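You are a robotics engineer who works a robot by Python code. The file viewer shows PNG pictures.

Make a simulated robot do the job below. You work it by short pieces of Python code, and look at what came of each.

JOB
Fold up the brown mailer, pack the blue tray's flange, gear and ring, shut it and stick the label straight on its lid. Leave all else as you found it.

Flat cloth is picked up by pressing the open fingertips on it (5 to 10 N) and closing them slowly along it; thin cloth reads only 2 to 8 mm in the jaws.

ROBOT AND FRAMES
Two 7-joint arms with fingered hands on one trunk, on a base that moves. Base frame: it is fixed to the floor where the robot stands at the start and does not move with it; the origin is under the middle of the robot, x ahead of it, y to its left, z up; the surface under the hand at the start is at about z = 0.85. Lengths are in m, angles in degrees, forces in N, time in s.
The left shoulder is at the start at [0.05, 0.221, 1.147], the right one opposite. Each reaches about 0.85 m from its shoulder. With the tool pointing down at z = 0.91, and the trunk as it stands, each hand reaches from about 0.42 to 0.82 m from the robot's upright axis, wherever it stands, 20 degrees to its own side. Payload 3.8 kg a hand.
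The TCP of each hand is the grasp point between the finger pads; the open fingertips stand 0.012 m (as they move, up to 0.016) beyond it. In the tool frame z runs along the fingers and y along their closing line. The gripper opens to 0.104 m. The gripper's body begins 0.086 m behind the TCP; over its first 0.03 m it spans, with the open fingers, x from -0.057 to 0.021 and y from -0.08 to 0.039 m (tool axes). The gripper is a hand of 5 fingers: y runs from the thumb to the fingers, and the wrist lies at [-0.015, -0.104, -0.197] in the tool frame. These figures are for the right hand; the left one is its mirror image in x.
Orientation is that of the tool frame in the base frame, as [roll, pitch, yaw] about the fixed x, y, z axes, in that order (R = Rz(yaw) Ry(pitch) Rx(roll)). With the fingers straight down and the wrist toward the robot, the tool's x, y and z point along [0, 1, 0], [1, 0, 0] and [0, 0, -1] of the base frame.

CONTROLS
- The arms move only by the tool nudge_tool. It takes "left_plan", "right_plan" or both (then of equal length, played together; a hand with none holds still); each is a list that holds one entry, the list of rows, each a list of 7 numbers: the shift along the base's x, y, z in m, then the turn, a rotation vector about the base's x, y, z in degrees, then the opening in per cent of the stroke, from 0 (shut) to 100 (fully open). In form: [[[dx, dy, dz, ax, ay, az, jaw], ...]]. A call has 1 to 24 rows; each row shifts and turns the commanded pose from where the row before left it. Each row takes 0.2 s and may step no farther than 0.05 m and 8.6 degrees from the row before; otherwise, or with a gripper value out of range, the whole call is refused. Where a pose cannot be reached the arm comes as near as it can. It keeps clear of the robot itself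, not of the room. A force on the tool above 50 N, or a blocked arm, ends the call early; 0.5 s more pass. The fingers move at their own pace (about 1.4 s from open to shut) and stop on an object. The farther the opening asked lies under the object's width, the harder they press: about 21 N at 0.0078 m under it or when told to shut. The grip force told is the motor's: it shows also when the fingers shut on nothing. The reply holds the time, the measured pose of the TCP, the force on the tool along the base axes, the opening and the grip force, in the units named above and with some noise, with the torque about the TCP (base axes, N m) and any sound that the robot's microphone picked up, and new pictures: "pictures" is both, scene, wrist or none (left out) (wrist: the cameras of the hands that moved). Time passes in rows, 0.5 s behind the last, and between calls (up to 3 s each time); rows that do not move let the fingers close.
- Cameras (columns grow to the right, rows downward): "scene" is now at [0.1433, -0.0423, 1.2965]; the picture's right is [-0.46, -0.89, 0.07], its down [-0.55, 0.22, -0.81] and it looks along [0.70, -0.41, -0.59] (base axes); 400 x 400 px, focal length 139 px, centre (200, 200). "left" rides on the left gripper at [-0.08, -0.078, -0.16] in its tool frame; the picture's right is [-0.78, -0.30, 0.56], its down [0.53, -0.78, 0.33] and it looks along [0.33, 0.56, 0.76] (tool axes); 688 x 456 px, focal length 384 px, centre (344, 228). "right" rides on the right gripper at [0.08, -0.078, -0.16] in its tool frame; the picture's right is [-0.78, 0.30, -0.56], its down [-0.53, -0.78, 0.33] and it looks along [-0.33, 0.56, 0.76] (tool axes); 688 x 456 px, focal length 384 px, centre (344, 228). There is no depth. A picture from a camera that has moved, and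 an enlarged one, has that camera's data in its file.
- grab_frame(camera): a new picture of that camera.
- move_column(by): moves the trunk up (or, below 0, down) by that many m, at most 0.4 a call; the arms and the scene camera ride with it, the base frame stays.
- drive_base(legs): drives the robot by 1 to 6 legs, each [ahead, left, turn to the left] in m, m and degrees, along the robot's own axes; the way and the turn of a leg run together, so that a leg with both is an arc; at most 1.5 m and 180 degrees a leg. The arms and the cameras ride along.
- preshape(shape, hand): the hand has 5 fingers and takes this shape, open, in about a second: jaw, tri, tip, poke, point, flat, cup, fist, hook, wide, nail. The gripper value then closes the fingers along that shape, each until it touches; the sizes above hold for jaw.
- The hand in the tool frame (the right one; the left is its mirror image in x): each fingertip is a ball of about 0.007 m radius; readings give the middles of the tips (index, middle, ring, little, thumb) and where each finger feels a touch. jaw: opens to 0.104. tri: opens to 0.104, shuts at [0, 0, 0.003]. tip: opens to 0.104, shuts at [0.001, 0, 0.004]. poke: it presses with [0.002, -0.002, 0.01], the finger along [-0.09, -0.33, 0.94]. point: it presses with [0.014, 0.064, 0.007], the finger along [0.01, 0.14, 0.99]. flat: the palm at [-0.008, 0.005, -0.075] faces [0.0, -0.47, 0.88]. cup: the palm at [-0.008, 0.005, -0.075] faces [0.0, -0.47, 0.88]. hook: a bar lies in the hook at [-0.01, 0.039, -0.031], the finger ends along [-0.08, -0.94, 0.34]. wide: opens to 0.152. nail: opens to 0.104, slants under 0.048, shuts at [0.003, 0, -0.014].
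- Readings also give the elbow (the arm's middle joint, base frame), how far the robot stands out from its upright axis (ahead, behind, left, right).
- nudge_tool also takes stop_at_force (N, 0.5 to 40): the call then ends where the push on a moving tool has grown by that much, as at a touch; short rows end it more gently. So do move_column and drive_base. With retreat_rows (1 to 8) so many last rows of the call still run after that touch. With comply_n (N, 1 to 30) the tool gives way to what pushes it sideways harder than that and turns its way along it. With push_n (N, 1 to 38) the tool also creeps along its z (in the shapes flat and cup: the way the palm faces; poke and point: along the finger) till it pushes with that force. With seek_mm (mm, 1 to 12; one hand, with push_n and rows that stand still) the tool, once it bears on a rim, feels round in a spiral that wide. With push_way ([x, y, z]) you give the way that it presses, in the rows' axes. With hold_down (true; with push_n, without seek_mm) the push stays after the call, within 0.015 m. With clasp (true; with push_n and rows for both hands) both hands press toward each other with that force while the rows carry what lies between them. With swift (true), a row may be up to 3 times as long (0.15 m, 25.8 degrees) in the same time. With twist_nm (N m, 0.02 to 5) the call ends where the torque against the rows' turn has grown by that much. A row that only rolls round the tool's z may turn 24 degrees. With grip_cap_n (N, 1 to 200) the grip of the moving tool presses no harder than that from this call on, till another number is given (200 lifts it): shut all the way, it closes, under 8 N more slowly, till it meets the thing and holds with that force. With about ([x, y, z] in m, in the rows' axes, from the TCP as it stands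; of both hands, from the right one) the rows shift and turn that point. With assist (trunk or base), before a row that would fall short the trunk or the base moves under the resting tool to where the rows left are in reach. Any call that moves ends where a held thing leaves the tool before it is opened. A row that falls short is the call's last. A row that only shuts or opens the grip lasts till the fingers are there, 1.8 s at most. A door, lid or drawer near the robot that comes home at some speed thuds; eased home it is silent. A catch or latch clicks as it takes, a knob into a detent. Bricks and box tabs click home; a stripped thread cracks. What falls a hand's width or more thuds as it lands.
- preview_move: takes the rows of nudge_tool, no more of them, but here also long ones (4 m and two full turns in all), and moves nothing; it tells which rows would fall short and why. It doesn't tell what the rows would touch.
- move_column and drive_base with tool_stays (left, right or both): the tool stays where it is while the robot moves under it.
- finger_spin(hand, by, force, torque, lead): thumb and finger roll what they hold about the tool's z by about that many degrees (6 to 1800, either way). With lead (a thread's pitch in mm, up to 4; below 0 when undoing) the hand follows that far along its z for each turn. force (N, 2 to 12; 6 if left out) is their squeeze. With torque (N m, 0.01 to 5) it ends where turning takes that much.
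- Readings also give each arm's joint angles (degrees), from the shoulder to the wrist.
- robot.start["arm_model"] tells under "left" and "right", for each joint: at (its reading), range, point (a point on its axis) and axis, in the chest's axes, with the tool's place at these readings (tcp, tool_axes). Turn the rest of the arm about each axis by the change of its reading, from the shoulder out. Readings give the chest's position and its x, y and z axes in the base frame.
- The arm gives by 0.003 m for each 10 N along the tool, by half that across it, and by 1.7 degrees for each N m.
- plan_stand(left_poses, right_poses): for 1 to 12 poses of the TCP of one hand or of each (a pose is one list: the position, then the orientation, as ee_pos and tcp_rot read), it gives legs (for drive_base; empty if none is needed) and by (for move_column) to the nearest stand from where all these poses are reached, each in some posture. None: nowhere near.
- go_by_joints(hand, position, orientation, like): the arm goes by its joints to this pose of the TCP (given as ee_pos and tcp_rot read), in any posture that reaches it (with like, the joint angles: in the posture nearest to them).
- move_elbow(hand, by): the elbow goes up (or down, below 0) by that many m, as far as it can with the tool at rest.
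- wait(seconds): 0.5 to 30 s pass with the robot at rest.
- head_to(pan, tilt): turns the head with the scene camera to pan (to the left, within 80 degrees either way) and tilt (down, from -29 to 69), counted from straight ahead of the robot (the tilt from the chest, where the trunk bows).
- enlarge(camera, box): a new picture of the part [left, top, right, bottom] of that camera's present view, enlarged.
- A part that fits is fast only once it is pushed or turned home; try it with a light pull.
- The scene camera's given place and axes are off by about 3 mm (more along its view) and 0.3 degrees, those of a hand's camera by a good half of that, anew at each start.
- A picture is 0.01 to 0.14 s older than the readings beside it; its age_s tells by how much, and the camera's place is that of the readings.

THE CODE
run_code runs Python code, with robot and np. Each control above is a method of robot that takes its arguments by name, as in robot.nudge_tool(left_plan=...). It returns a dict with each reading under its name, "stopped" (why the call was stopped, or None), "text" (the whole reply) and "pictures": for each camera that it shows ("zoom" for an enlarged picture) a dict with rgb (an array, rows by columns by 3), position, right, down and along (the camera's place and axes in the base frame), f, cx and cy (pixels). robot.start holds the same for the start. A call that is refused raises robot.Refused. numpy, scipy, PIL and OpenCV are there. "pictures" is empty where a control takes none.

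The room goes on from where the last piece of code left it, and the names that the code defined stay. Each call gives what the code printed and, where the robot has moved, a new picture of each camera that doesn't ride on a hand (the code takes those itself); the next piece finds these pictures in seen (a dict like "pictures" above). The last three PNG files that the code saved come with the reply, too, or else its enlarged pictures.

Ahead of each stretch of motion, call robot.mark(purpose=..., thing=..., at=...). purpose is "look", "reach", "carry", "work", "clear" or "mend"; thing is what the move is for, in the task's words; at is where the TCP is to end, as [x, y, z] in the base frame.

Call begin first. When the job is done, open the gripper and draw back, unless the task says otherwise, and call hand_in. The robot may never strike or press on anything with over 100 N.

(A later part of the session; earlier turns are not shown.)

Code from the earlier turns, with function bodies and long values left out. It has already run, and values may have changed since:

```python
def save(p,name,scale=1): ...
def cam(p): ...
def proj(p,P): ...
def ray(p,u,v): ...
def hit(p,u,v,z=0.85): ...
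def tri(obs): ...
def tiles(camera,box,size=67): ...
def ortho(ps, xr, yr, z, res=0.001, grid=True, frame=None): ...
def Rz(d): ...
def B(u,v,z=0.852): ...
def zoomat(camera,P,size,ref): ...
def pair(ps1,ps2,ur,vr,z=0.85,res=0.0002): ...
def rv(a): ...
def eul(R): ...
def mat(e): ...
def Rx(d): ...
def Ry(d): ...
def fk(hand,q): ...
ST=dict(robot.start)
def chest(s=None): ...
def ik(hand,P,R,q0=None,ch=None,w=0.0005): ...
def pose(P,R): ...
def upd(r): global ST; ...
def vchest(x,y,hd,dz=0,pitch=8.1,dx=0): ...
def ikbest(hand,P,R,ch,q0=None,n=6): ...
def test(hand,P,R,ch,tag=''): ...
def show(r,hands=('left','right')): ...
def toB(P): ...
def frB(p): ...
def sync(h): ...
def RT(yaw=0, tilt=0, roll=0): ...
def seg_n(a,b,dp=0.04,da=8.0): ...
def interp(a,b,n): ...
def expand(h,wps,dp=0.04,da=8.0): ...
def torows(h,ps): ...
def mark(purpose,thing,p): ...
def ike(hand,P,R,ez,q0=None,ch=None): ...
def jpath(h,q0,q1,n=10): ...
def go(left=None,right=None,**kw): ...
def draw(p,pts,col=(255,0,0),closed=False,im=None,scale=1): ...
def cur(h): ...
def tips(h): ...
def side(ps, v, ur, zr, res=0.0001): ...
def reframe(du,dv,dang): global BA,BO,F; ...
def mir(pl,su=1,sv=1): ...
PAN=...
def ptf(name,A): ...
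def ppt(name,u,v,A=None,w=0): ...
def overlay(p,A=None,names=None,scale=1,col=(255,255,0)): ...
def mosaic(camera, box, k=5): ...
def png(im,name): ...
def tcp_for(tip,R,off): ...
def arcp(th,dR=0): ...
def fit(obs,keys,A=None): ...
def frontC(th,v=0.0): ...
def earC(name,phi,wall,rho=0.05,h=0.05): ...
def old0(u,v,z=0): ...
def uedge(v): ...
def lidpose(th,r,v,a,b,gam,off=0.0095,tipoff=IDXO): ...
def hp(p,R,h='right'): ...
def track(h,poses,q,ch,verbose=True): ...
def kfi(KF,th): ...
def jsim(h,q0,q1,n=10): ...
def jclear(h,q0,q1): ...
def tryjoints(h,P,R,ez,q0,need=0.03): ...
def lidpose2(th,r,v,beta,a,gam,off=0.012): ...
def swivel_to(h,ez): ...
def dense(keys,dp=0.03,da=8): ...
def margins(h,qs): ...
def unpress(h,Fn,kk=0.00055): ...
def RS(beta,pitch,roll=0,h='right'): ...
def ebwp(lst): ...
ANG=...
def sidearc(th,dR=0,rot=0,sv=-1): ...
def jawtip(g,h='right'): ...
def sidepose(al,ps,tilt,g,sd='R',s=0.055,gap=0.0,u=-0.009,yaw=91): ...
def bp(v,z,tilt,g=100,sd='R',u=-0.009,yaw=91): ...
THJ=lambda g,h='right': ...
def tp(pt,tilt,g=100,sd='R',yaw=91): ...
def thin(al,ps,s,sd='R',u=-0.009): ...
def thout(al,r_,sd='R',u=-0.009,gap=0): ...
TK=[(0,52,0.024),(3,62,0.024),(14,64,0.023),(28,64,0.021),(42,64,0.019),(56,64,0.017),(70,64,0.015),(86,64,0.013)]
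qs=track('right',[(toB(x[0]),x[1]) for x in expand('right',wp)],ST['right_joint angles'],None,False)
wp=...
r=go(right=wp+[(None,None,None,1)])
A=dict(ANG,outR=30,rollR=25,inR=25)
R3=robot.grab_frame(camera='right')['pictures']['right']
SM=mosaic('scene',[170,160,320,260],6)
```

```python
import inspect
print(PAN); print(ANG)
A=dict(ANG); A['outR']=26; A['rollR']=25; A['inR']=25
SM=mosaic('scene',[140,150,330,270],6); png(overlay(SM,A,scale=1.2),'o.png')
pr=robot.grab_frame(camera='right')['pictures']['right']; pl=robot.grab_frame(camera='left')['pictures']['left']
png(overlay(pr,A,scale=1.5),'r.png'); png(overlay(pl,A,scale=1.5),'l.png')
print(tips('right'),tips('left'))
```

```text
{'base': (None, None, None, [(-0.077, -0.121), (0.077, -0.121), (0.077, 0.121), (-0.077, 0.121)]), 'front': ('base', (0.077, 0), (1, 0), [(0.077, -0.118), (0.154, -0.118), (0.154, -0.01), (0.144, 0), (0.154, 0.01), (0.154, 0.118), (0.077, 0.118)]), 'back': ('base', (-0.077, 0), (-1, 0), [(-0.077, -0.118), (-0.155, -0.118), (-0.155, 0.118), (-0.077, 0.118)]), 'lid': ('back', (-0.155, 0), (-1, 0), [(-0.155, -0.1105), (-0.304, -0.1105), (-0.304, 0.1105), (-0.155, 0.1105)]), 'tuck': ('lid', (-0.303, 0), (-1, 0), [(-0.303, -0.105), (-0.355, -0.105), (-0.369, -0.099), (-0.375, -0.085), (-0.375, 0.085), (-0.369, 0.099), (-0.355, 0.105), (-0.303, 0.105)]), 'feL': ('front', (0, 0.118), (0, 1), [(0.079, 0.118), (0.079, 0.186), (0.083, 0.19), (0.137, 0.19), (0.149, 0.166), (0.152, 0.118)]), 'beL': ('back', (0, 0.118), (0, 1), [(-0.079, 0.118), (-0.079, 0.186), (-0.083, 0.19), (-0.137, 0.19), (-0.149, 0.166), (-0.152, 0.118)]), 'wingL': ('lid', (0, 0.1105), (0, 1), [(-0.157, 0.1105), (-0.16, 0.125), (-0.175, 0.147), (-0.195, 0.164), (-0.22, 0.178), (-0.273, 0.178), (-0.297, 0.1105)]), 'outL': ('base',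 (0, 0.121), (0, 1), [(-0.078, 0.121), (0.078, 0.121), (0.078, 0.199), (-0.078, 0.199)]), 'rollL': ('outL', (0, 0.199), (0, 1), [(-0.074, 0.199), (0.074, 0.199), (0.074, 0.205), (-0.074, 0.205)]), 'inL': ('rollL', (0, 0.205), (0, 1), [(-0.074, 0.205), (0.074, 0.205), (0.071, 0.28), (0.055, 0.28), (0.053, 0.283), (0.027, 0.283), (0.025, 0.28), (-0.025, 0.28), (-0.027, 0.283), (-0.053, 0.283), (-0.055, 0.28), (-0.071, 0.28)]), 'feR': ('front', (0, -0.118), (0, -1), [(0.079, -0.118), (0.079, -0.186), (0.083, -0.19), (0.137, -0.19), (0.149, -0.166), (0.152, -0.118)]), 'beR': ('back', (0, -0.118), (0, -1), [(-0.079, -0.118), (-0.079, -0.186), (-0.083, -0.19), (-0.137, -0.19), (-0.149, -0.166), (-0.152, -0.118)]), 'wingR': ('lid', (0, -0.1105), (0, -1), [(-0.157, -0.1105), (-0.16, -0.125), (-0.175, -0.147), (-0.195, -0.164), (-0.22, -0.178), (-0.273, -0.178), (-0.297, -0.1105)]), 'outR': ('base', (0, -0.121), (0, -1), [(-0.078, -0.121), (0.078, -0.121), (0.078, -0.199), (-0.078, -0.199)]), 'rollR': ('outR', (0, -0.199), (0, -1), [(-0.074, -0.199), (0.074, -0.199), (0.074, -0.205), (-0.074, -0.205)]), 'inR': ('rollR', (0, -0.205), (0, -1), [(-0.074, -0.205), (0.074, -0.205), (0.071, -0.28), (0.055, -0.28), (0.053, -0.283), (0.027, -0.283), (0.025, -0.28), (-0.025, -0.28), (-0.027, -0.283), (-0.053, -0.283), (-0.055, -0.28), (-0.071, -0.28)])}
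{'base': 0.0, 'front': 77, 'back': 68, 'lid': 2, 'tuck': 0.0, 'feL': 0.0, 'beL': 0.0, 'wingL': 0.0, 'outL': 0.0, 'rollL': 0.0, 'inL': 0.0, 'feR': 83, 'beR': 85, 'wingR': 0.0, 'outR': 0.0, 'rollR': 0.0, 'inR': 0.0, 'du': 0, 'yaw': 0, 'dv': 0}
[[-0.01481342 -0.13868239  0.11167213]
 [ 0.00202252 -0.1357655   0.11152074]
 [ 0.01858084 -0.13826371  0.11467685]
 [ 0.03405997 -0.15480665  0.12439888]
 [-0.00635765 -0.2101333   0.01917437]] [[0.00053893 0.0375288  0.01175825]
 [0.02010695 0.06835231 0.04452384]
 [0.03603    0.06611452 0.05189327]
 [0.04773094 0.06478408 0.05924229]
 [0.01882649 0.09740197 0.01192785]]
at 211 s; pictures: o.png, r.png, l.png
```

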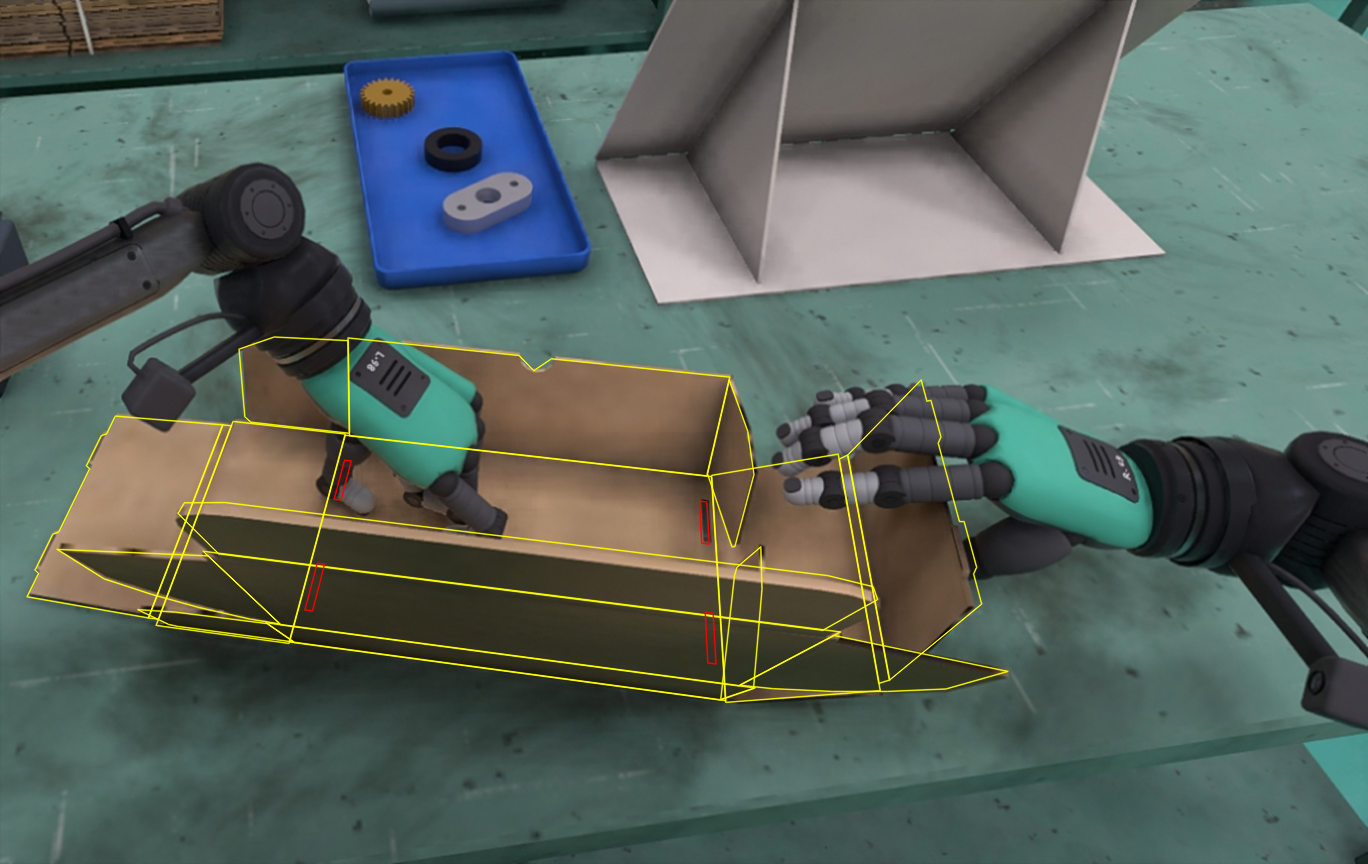

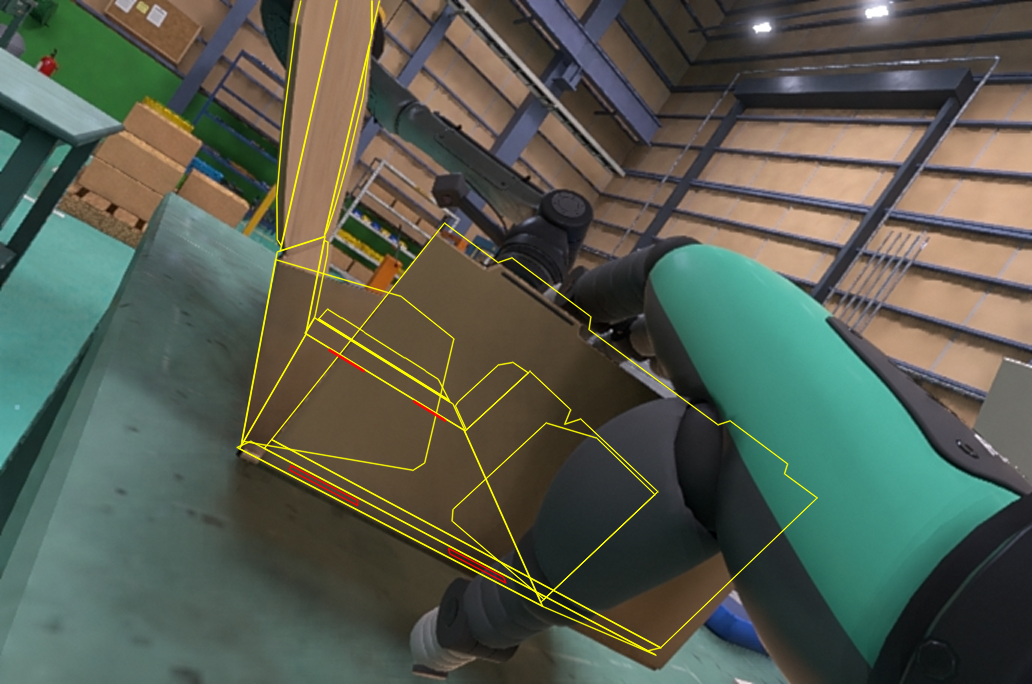

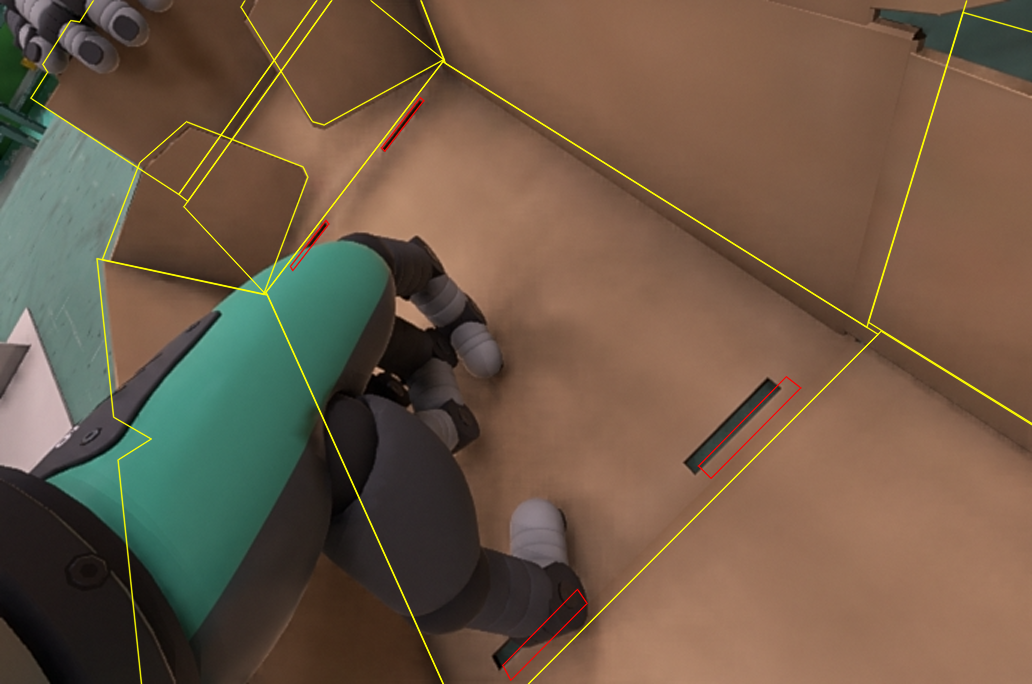

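```python
W=[tp(thout(24,0.074),-52),tp(thout(30,0.070),-52),tp(thout(42,0.068),-52),tp(thout(55,0.068),-52),tp(thout(68,0.068),-52),tp(thout(80,0.067),-51),tp(thout(90,0.066),-50,92)]
qs=track('right',[(w[0],w[1]) for w in W],np.array(ST['right_joint angles'],float),None)
mark('work','right side wall of the mailer',W[-1][0])
r=go(right=W,dp=0.008)
A=dict(ANG); A['outR']=90; A['rollR']=25; A['inR']=25
SM=mosaic('scene',[170,160,320,260],6); png(overlay(SM,A,scale=1.5),'o.png')
pr=robot.grab_frame(camera='right')['pictures']['right']; pl=robot.grab_frame(camera='left')['pictures']['left']
png(overlay(pr,A,scale=1.5),'r.png'); png(overlay(pl,A,scale=1.5),'l.png')
```

```text
0 [ 10.  41.  -8.  82. 132. -82. -95.] 0.0 0.0 elb [-0.31 -0.41  0.16] wr [ 0.01 -0.38  0.11]
1 [ 10.  41.  -8.  83. 132. -81. -94.] 0.0 0.0 elb [-0.31 -0.41  0.16] wr [ 0.01 -0.37  0.12]
2 [  9.  42.  -8.  86. 131. -79. -92.] 0.0 0.0 elb [-0.31 -0.41  0.16] wr [ 0.01 -0.36  0.13]
3 [ 10.  42.  -8.  88. 131. -77. -90.] 0.0 0.0 elb [-0.31 -0.41  0.16] wr [ 0.01 -0.35  0.14]
4 [ 10.  41.  -9.  91. 131. -76. -89.] 0.0 0.0 elb [-0.31 -0.41  0.16] wr [ 0.01 -0.34  0.15]
5 [ 11.  41. -10.  93. 129. -73. -87.] 0.0 0.0 elb [-0.31 -0.41  0.16] wr [ 0.01 -0.33  0.16]
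6 [ 11.  41. -12.  94. 128. -72. -86.] 0.0 0.0 elb [-0.31 -0.41  0.16] wr [ 0.01 -0.31  0.16]
t 214.5 stopped: None
  >> right joints allow a turn about the tool's z of: [60.0, -110.0]
  >> stops so far: 1
right box [-0.0085 -0.0958  0.1087] F(box) [-0.5 -1.4 -0.4] w 0.0953 g 0.1 jaw q [12.5, 40.6, -12.4, 92.6, 127.6, -72.3, -86.4] elb [-0.3  -0.41  0.16]
    right_touch [None, None, None, None, [-0.0016, -0.0539, 0.0067]]
    right joints allow a turn about the tool's z of [60.0, -110.0]
    idx [-0.0157 -0.0575  0.1482] thumb [-0.0072 -0.131   0.063 ]
    right cmd-meas mm [-1.1 -0.9  2.5] deg 0.7
at 214 s; pictures: scene, o.png, r.png, l.png
```

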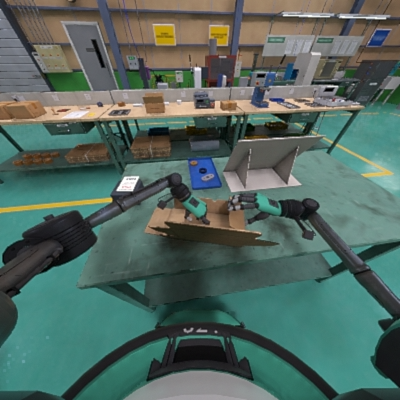

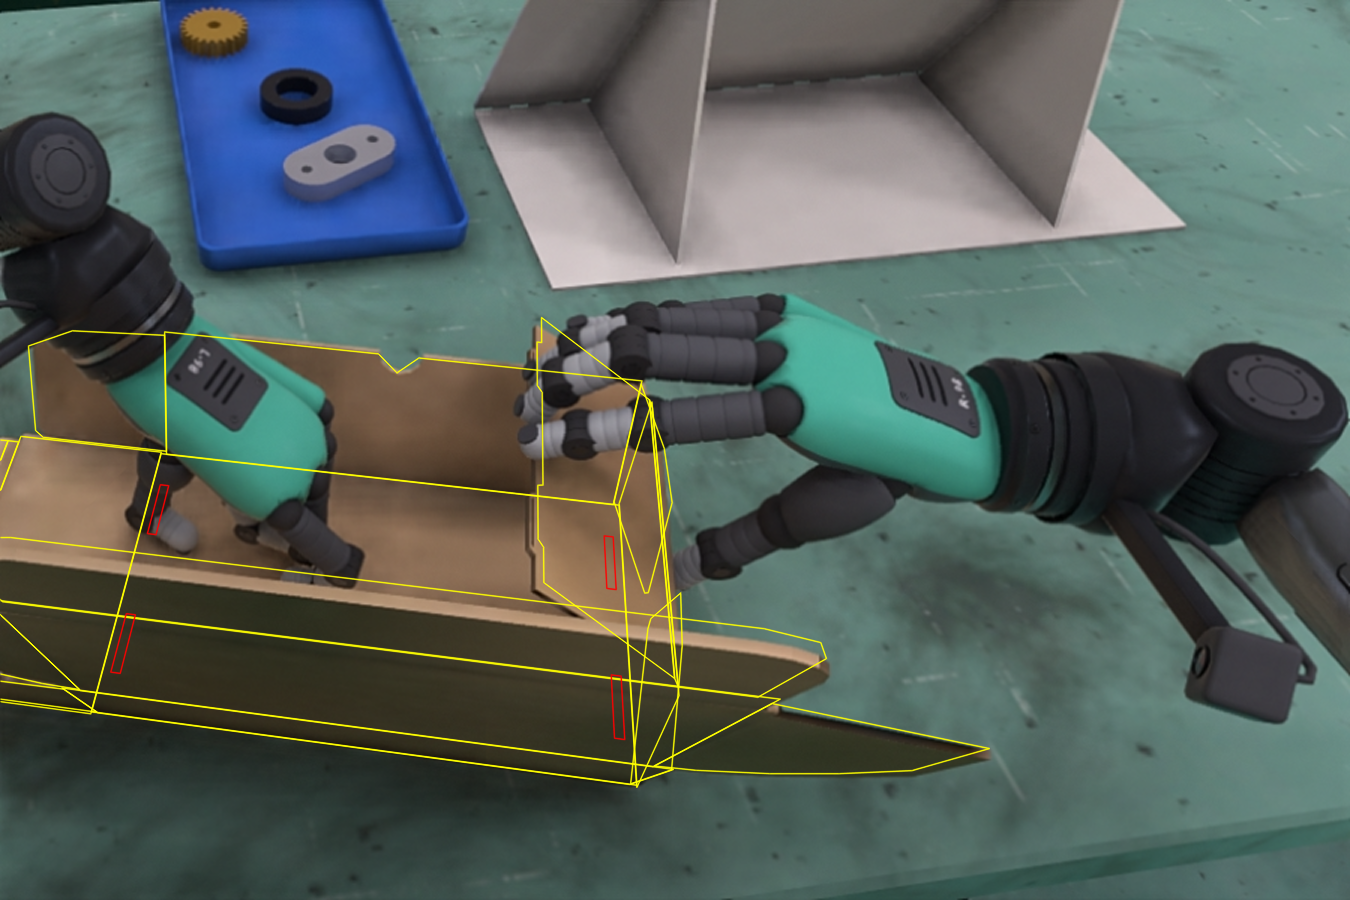

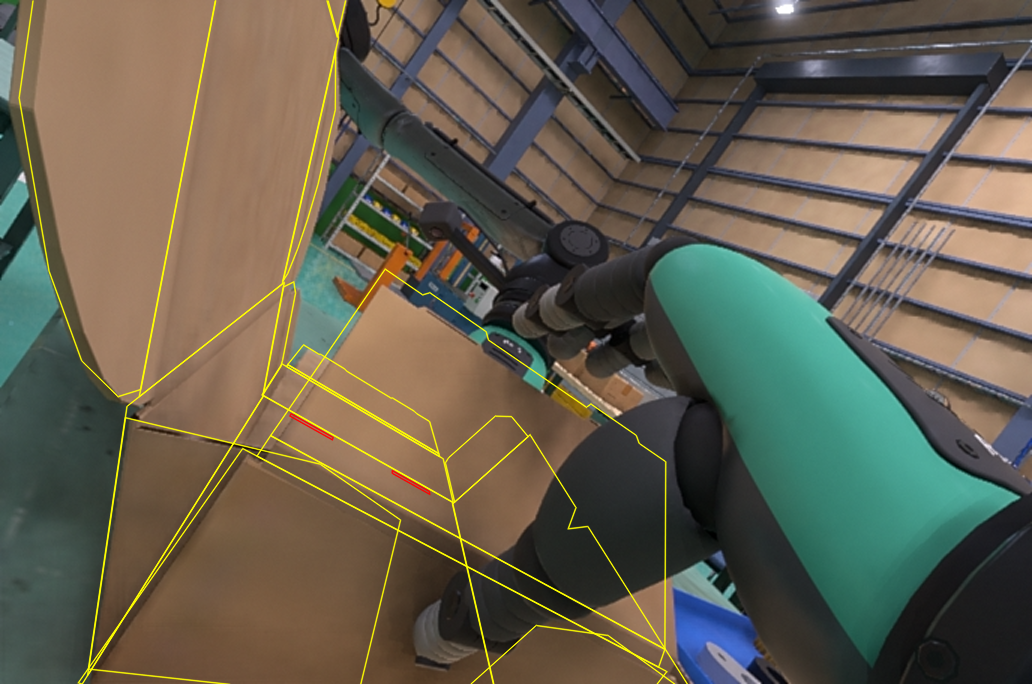

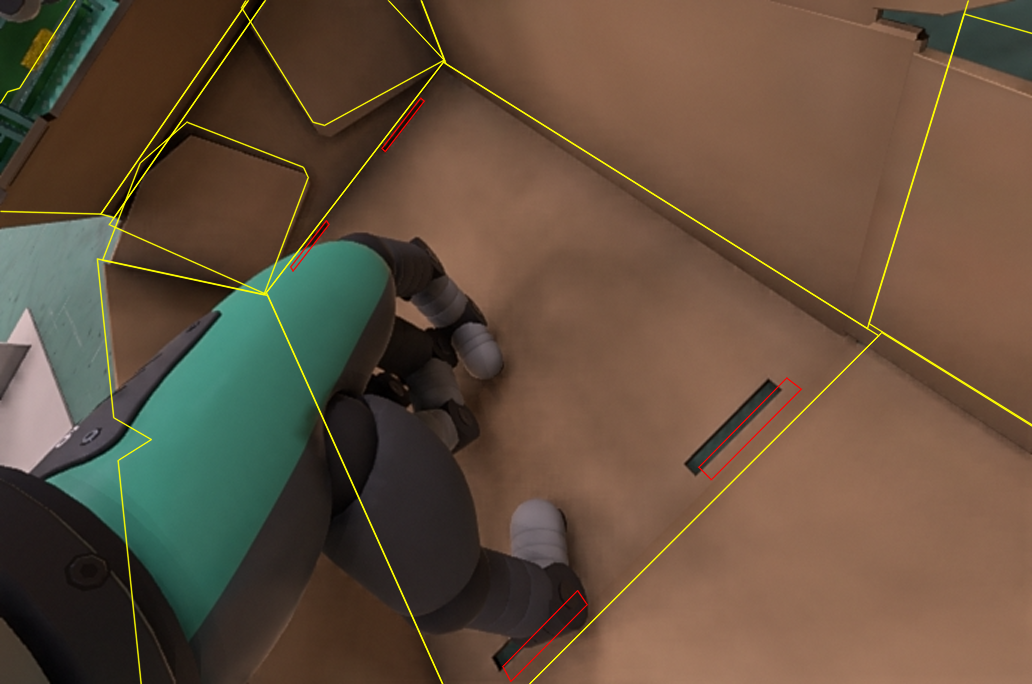

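```python
def pinchp(ps,s,rt,al=90,sd='R',yaw=91,u=-0.009,gap=0):
    sv=-1 if sd=='R' else 1
    ix=thin(al,ps,s,sd,u); th=thout(al,rt,sd,u,gap=gap); d=ix-th; d[1]*=-sv
    L=np.hypot(d[1],d[2]); tilt=-np.degrees(np.arctan2(d[2],d[1]))-np.degrees(0.0015/L)
    g=float(np.clip((L-0.015)/0.1035*100,0,100))
    return tp(th,tilt,round(g,1),sd,yaw),tilt,ix
plan=[(54,.067,.064),(68,.065,.060),(82,.063,.055),(96,.061,.049),(110,.058,.043)]
W=[]
for p in plan:
    w,t,ix=pinchp(*p); W.append(w); print(p,round(t,1),w[2],ix.round(3))
qs=track('right',[(w[0],w[1]) for w in W],np.array(ST['right_joint angles'],float),None)
W[0]=W[0]+(2,)
mark('work','right inner wall of the mailer',W[-1][0])
r=go(right=W,dp=0.008,da=4,stop_at_force=6)
A=dict(ANG); A['outR']=90; A['rollR']=55; A['inR']=55
SM=mosaic('scene',[170,160,320,260],6); png(overlay(SM,A,scale=1.5),'o.png')
pr=robot.grab_frame(camera='right')['pictures']['right']; pl=robot.grab_frame(camera='left')['pictures']['left']
png(overlay(pr,A,scale=1.5),'r.png'); png(overlay(pl,A,scale=1.5),'l.png')
```

```text
(54, 0.067, 0.064) -48.5 72.8 [-0.009 -0.07   0.132]
(68, 0.065, 0.06) -39.9 72.2 [-0.009 -0.061  0.118]
(82, 0.063, 0.055) -32.6 70.3 [-0.009 -0.056  0.103]
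(96, 0.061, 0.049) -26.6 66.9 [-0.009 -0.055  0.087]
(110, 0.058, 0.043) -22.1 60.6 [-0.009 -0.058  0.072]
0 [ 12.  42. -12.  93. 127. -72. -86.] 0.0 0.0 elb [-0.31 -0.41  0.16] wr [ 0.01 -0.32  0.15]
1 [ 14.  45. -16.  96. 120. -69. -81.] 0.0 0.0 elb [-0.3  -0.42  0.18] wr [ 0.01 -0.3   0.18]
2 [ 17.  47. -19.  99. 114. -67. -75.] 0.0 0.0 elb [-0.29 -0.42  0.18] wr [ 0.01 -0.29  0.19]
3 [ 19.  48. -23. 100. 108. -66. -71.] 0.0 0.0 elb [-0.28 -0.43  0.19] wr [ 0.01 -0.28  0.2 ]
4 [ 21.  49. -25. 101. 104. -66. -67.] 0.0 0.0 elb [-0.28 -0.43  0.19] wr [ 0.01 -0.27  0.2 ]
t 216.5 stopped: stopped in row 7 (right hand): the force on the tool changed by as much as was asked; the commanded pose now lies on the row's line, as far along as the tool got
  >> right joints allow a turn about the tool's z of: [50.0, -120.0]
  >> stops so far: 1
  >> stopped in row 7 (right hand): the force on the tool changed by as much as was asked; the commanded pose now lies on the row's line, as far along as the tool got
right box [-0.0081 -0.0982  0.0881] F(box) [-0.  -4.   0.5] w 0.0836 g 14.5 jaw q [15.9, 46.4, -18.3, 97.2, 117.9, -67.5, -78.4] elb [-0.29 -0.42  0.18]
    right_touch [[0.007, 0.0406, -0.0064], None, [-0.0287, 0.0396, -0.0048], [-0.0425, 0.0426, -0.0079], [-0.0002, -0.0472, 0.0059]]
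    right joints allow a turn about the tool's z of [50.0, -120.0]
    idx [-0.0146 -0.0606  0.1111] thumb [-0.0078 -0.1391  0.0539]
    right cmd-meas mm [0. 0. 0.] deg 0.0
at 217 s; pictures: scene, o.png, r.png, l.png
```

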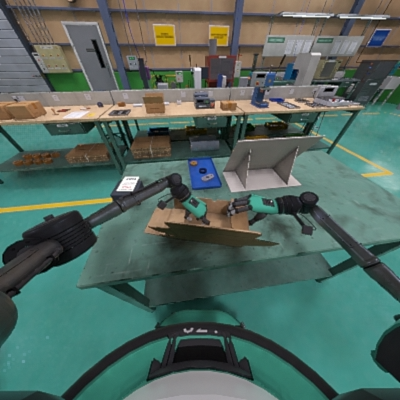

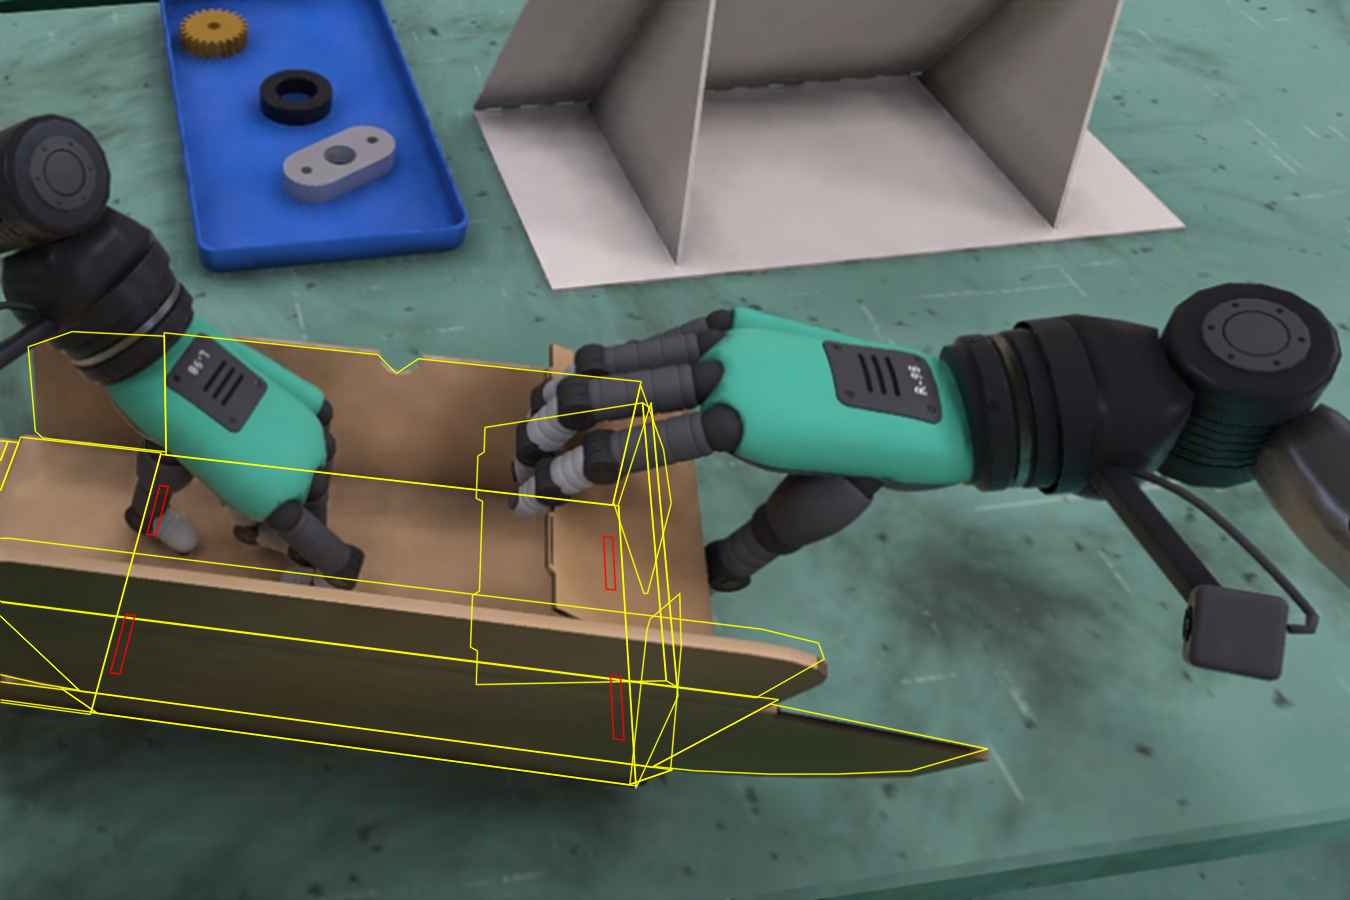

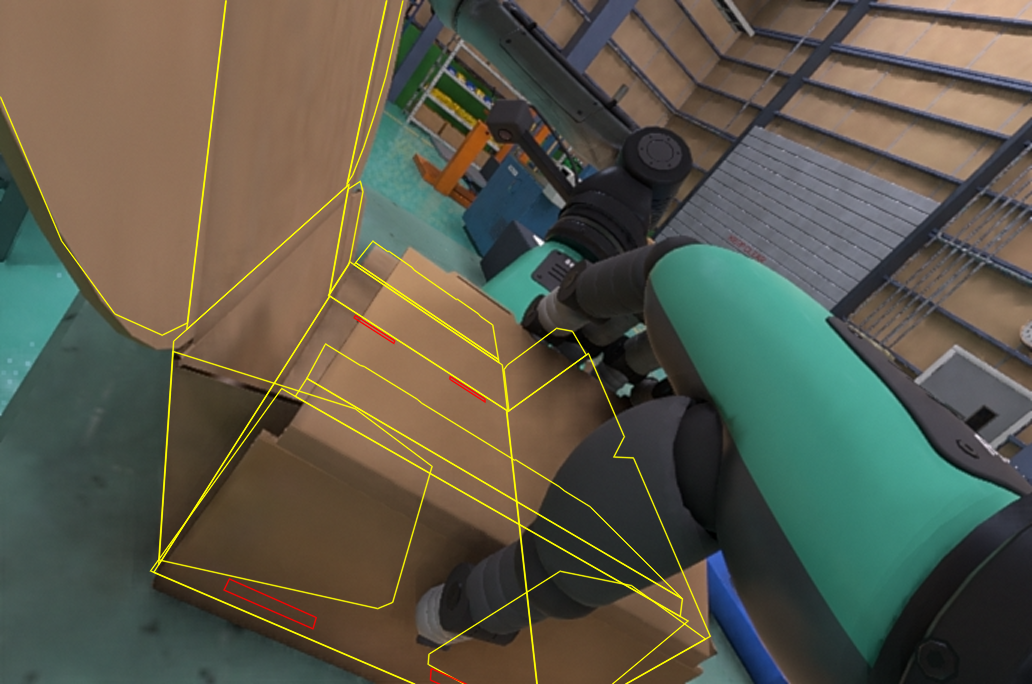

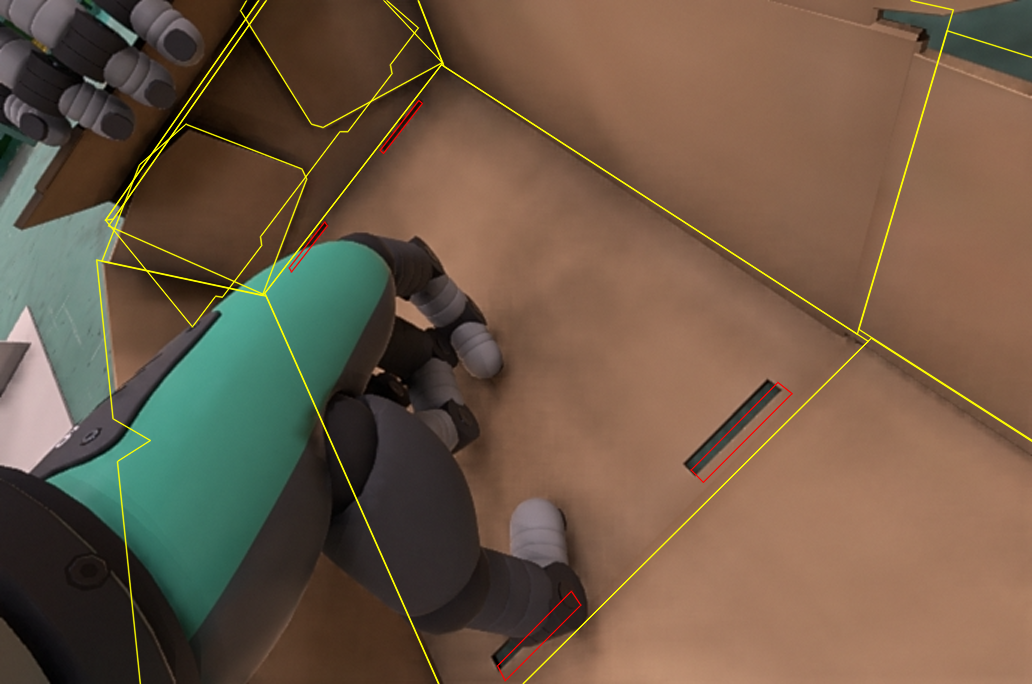

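```python
w0=tp(thout(90,0.069),-53,88)
w1=tp(thout(90,0.069),-53,60)
mark('mend','right inner wall of the mailer',w1[0])
# first open a little so that the edge comes free, then rise and narrow
r=go(right=[(None,None,88,1),w0+(3,),w1+(3,),(None,None,None,1)],dp=0.012,da=6)
A=dict(ANG); A['outR']=90; A['rollR']=28; A['inR']=28
SM=mosaic('scene',[200,170,300,250],6); png(overlay(SM,A,scale=2),'o.png')
pr=robot.grab_frame(camera='right')['pictures']['right']; pl=robot.grab_frame(camera='left')['pictures']['left']
png(overlay(pr,A,scale=1.5),'r.png'); png(overlay(pl,A,scale=1.5),'l.png')
```

```text
t 219.9 stopped: None
  >> right joints allow a turn about the tool's z of: [70.0, -110.0]
  >> stops so far: 1
right box [-0.0104 -0.1058  0.1027] F(box) [ 0.  -2.1 -1. ] w 0.0762 g 5.1 jaw q [10.9, 39.7, -10.7, 90.2, 130.0, -74.5, -89.2] elb [-0.31 -0.4   0.16]
    right_touch [None, None, None, None, [0.0003, -0.0444, 0.0083]]
    right joints allow a turn about the tool's z of [70.0, -110.0]
    idx [-0.0163 -0.0819  0.1284] thumb [-0.0091 -0.1325  0.0611]
    right cmd-meas mm [ 1.  -3.2  0.1] deg 0.3
at 221 s; pictures: scene, o.png, r.png, l.png
```

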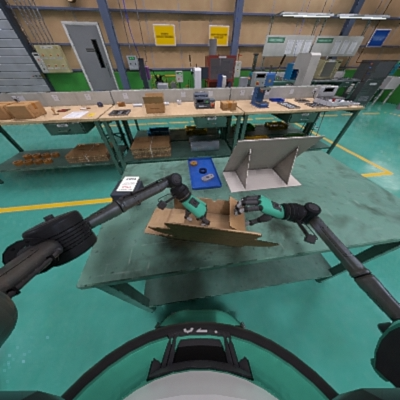

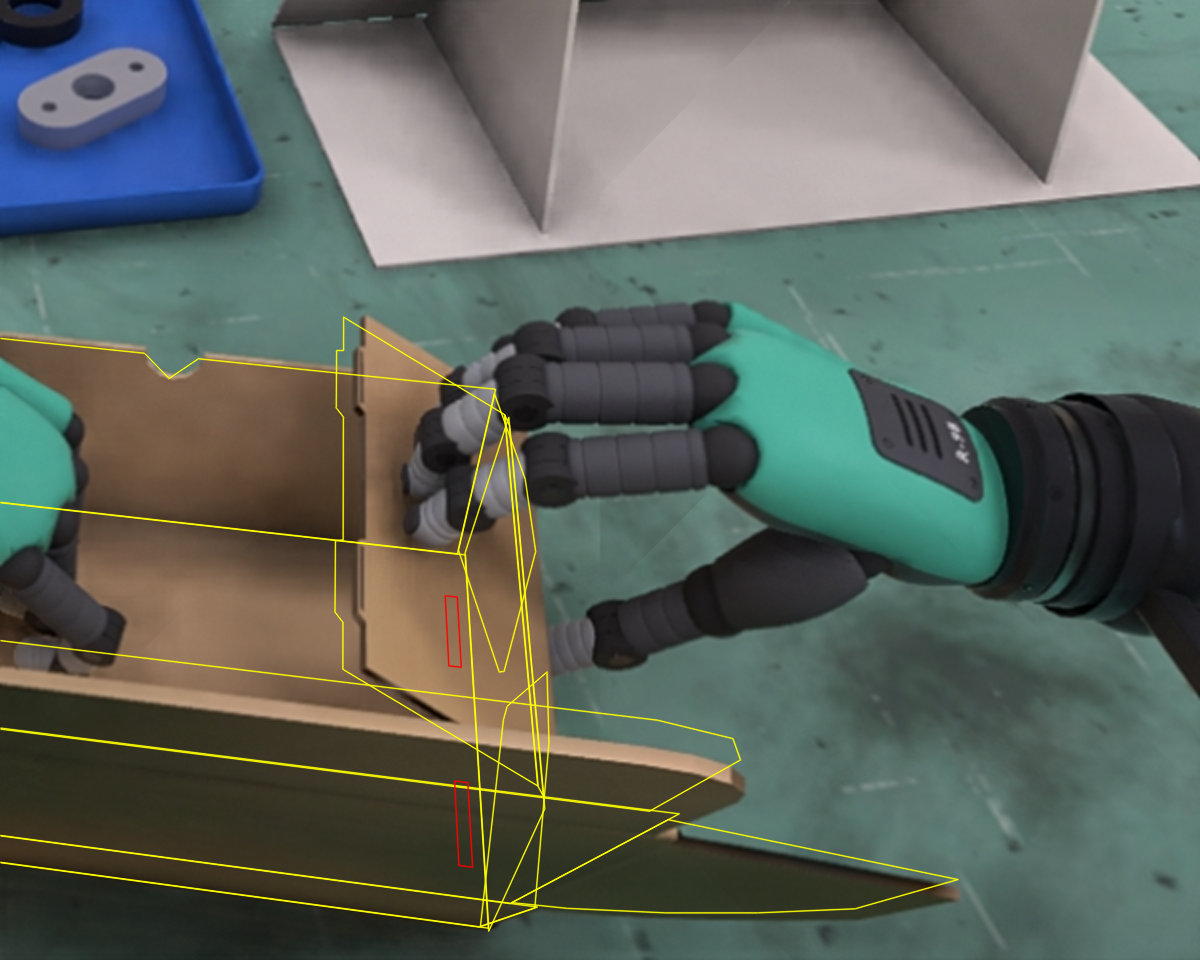

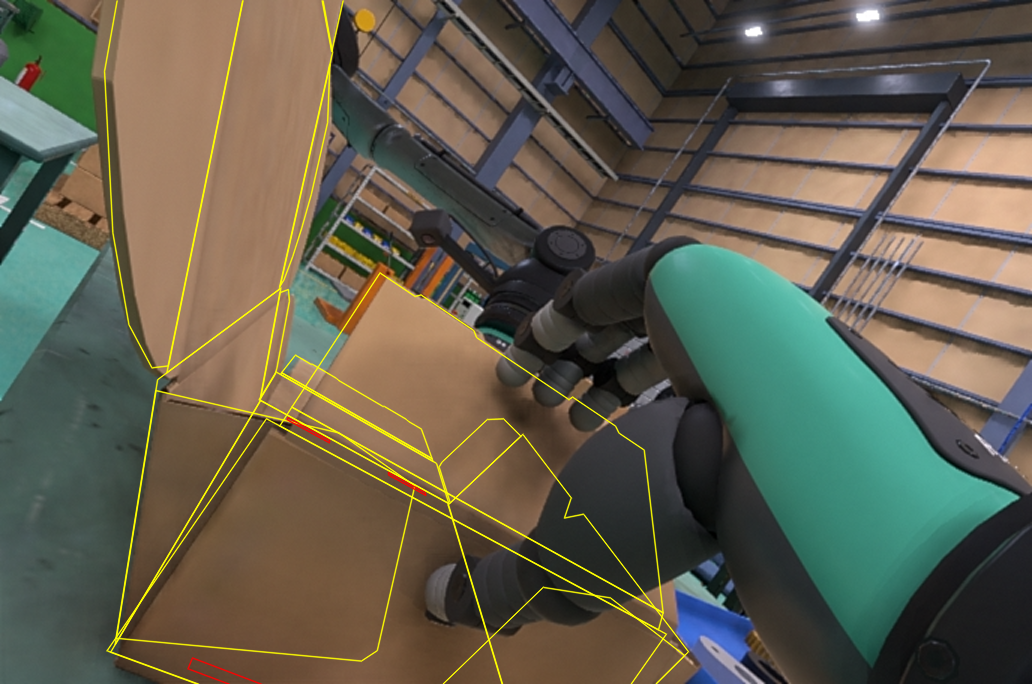

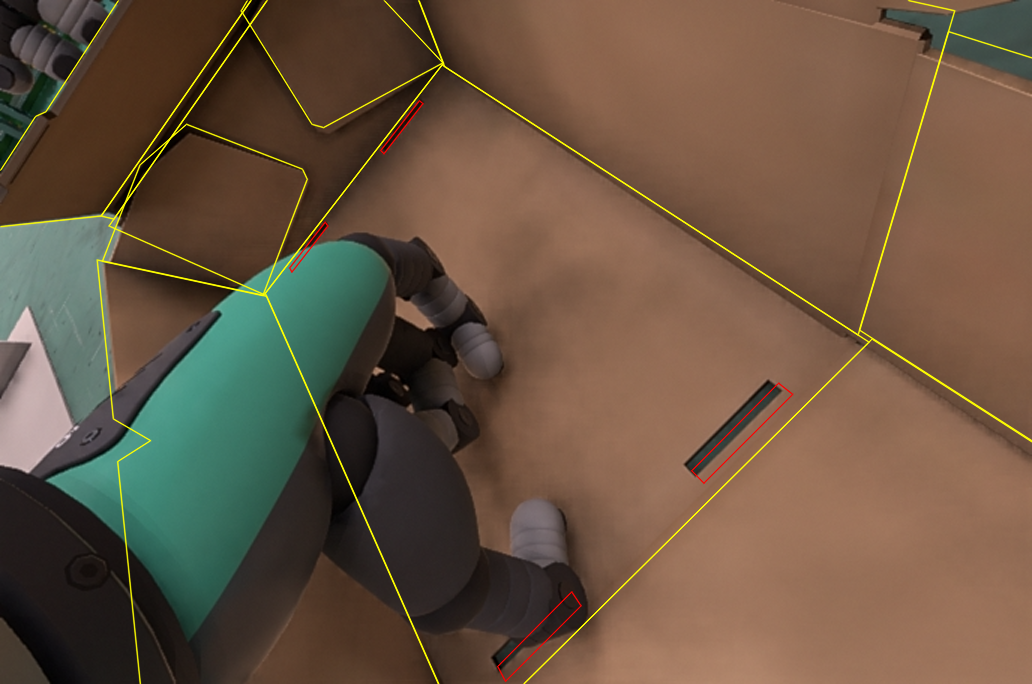

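```python
def pinchq(ps,s,rt,al=90,sd='R',yaw=91,u=-0.009,sq=0.005,g=None):
    sv=-1 if sd=='R' else 1
    ix=thin(al,ps,s,sd,u); th=thout(al,rt,sd,u); d=ix-th; d[1]*=-sv
    L=np.hypot(d[1],d[2]); tilt=-np.degrees(np.arctan2(d[2],d[1]))-np.degrees(0.0015/L)
    if g is None: g=float(np.clip((L-sq-0.015)/0.1035*100,0,100))
    return bp(abs(ix[1]),ix[2],tilt,round(g,1),sd,u,yaw),tilt,ix,L
plan=[(58,.058,.060),(72,.058,.056),(86,.058,.052),(100,.058,.047),(112,.058,.042)]
W=[]
for p in plan:
    w,t,ix,L=pinchq(*p,g=60); W.append(w); print(p,round(t,1),w[2],ix.round(3),round(L,4))
mark('work','right inner wall of the mailer',W[-1][0])
r=go(right=W,dp=0.008,da=4,stop_at_force=8)
A=dict(ANG); A['outR']=90; A['rollR']=55; A['inR']=55
SM=mosaic('scene',[200,170,300,250],6); png(overlay(SM,A,scale=2),'o.png')
pr=robot.grab_frame(camera='right')['pictures']['right']; pl=robot.grab_frame(camera='left')['pictures']['left']
png(overlay(pr,A,scale=1.5),'r.png'); png(overlay(pl,A,scale=1.5),'l.png')
```

```text
(58, 0.058, 0.06) -48.7 60 [-0.009 -0.074  0.124] 0.0842
(72, 0.058, 0.056) -40.6 60 [-0.009 -0.065  0.112] 0.0849
(86, 0.058, 0.052) -32.9 60 [-0.009 -0.06   0.098] 0.0837
(100, 0.058, 0.047) -26.3 60 [-0.009 -0.058  0.083] 0.0809
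(112, 0.058, 0.042) -21.4 60 [-0.009 -0.059  0.07 ] 0.077
t 222.9 stopped: stopped in row 8 (right hand): the force on the tool changed by as much as was asked; the commanded pose now lies on the row's line, as far along as the tool got
  >> right joints allow a turn about the tool's z of: [50.0, -120.0]
  >> stops so far: 1
  >> stopped in row 8 (right hand): the force on the tool changed by as much as was asked; the commanded pose now lies on the row's line, as far along as the tool got
right box [-0.0099 -0.0941  0.0877] F(box) [ 1.5 -1.8  2.7] w 0.0623 g 0.0 jaw q [15.3, 46.5, -18.2, 98.3, 117.4, -66.7, -78.3] elb [-0.29 -0.42  0.18]
    right_touch [None, [-0.0106, 0.0367, 0.0124], None, None, [0.0008, -0.0337, 0.0067]]
    right joints allow a turn about the tool's z of [50.0, -120.0]
    idx [-0.0176 -0.0602  0.1076] thumb [-0.0101 -0.1228  0.0629]
    right cmd-meas mm [0. 0. 0.] deg 0.0
at 223 s; pictures: scene, o.png, r.png, l.png
```

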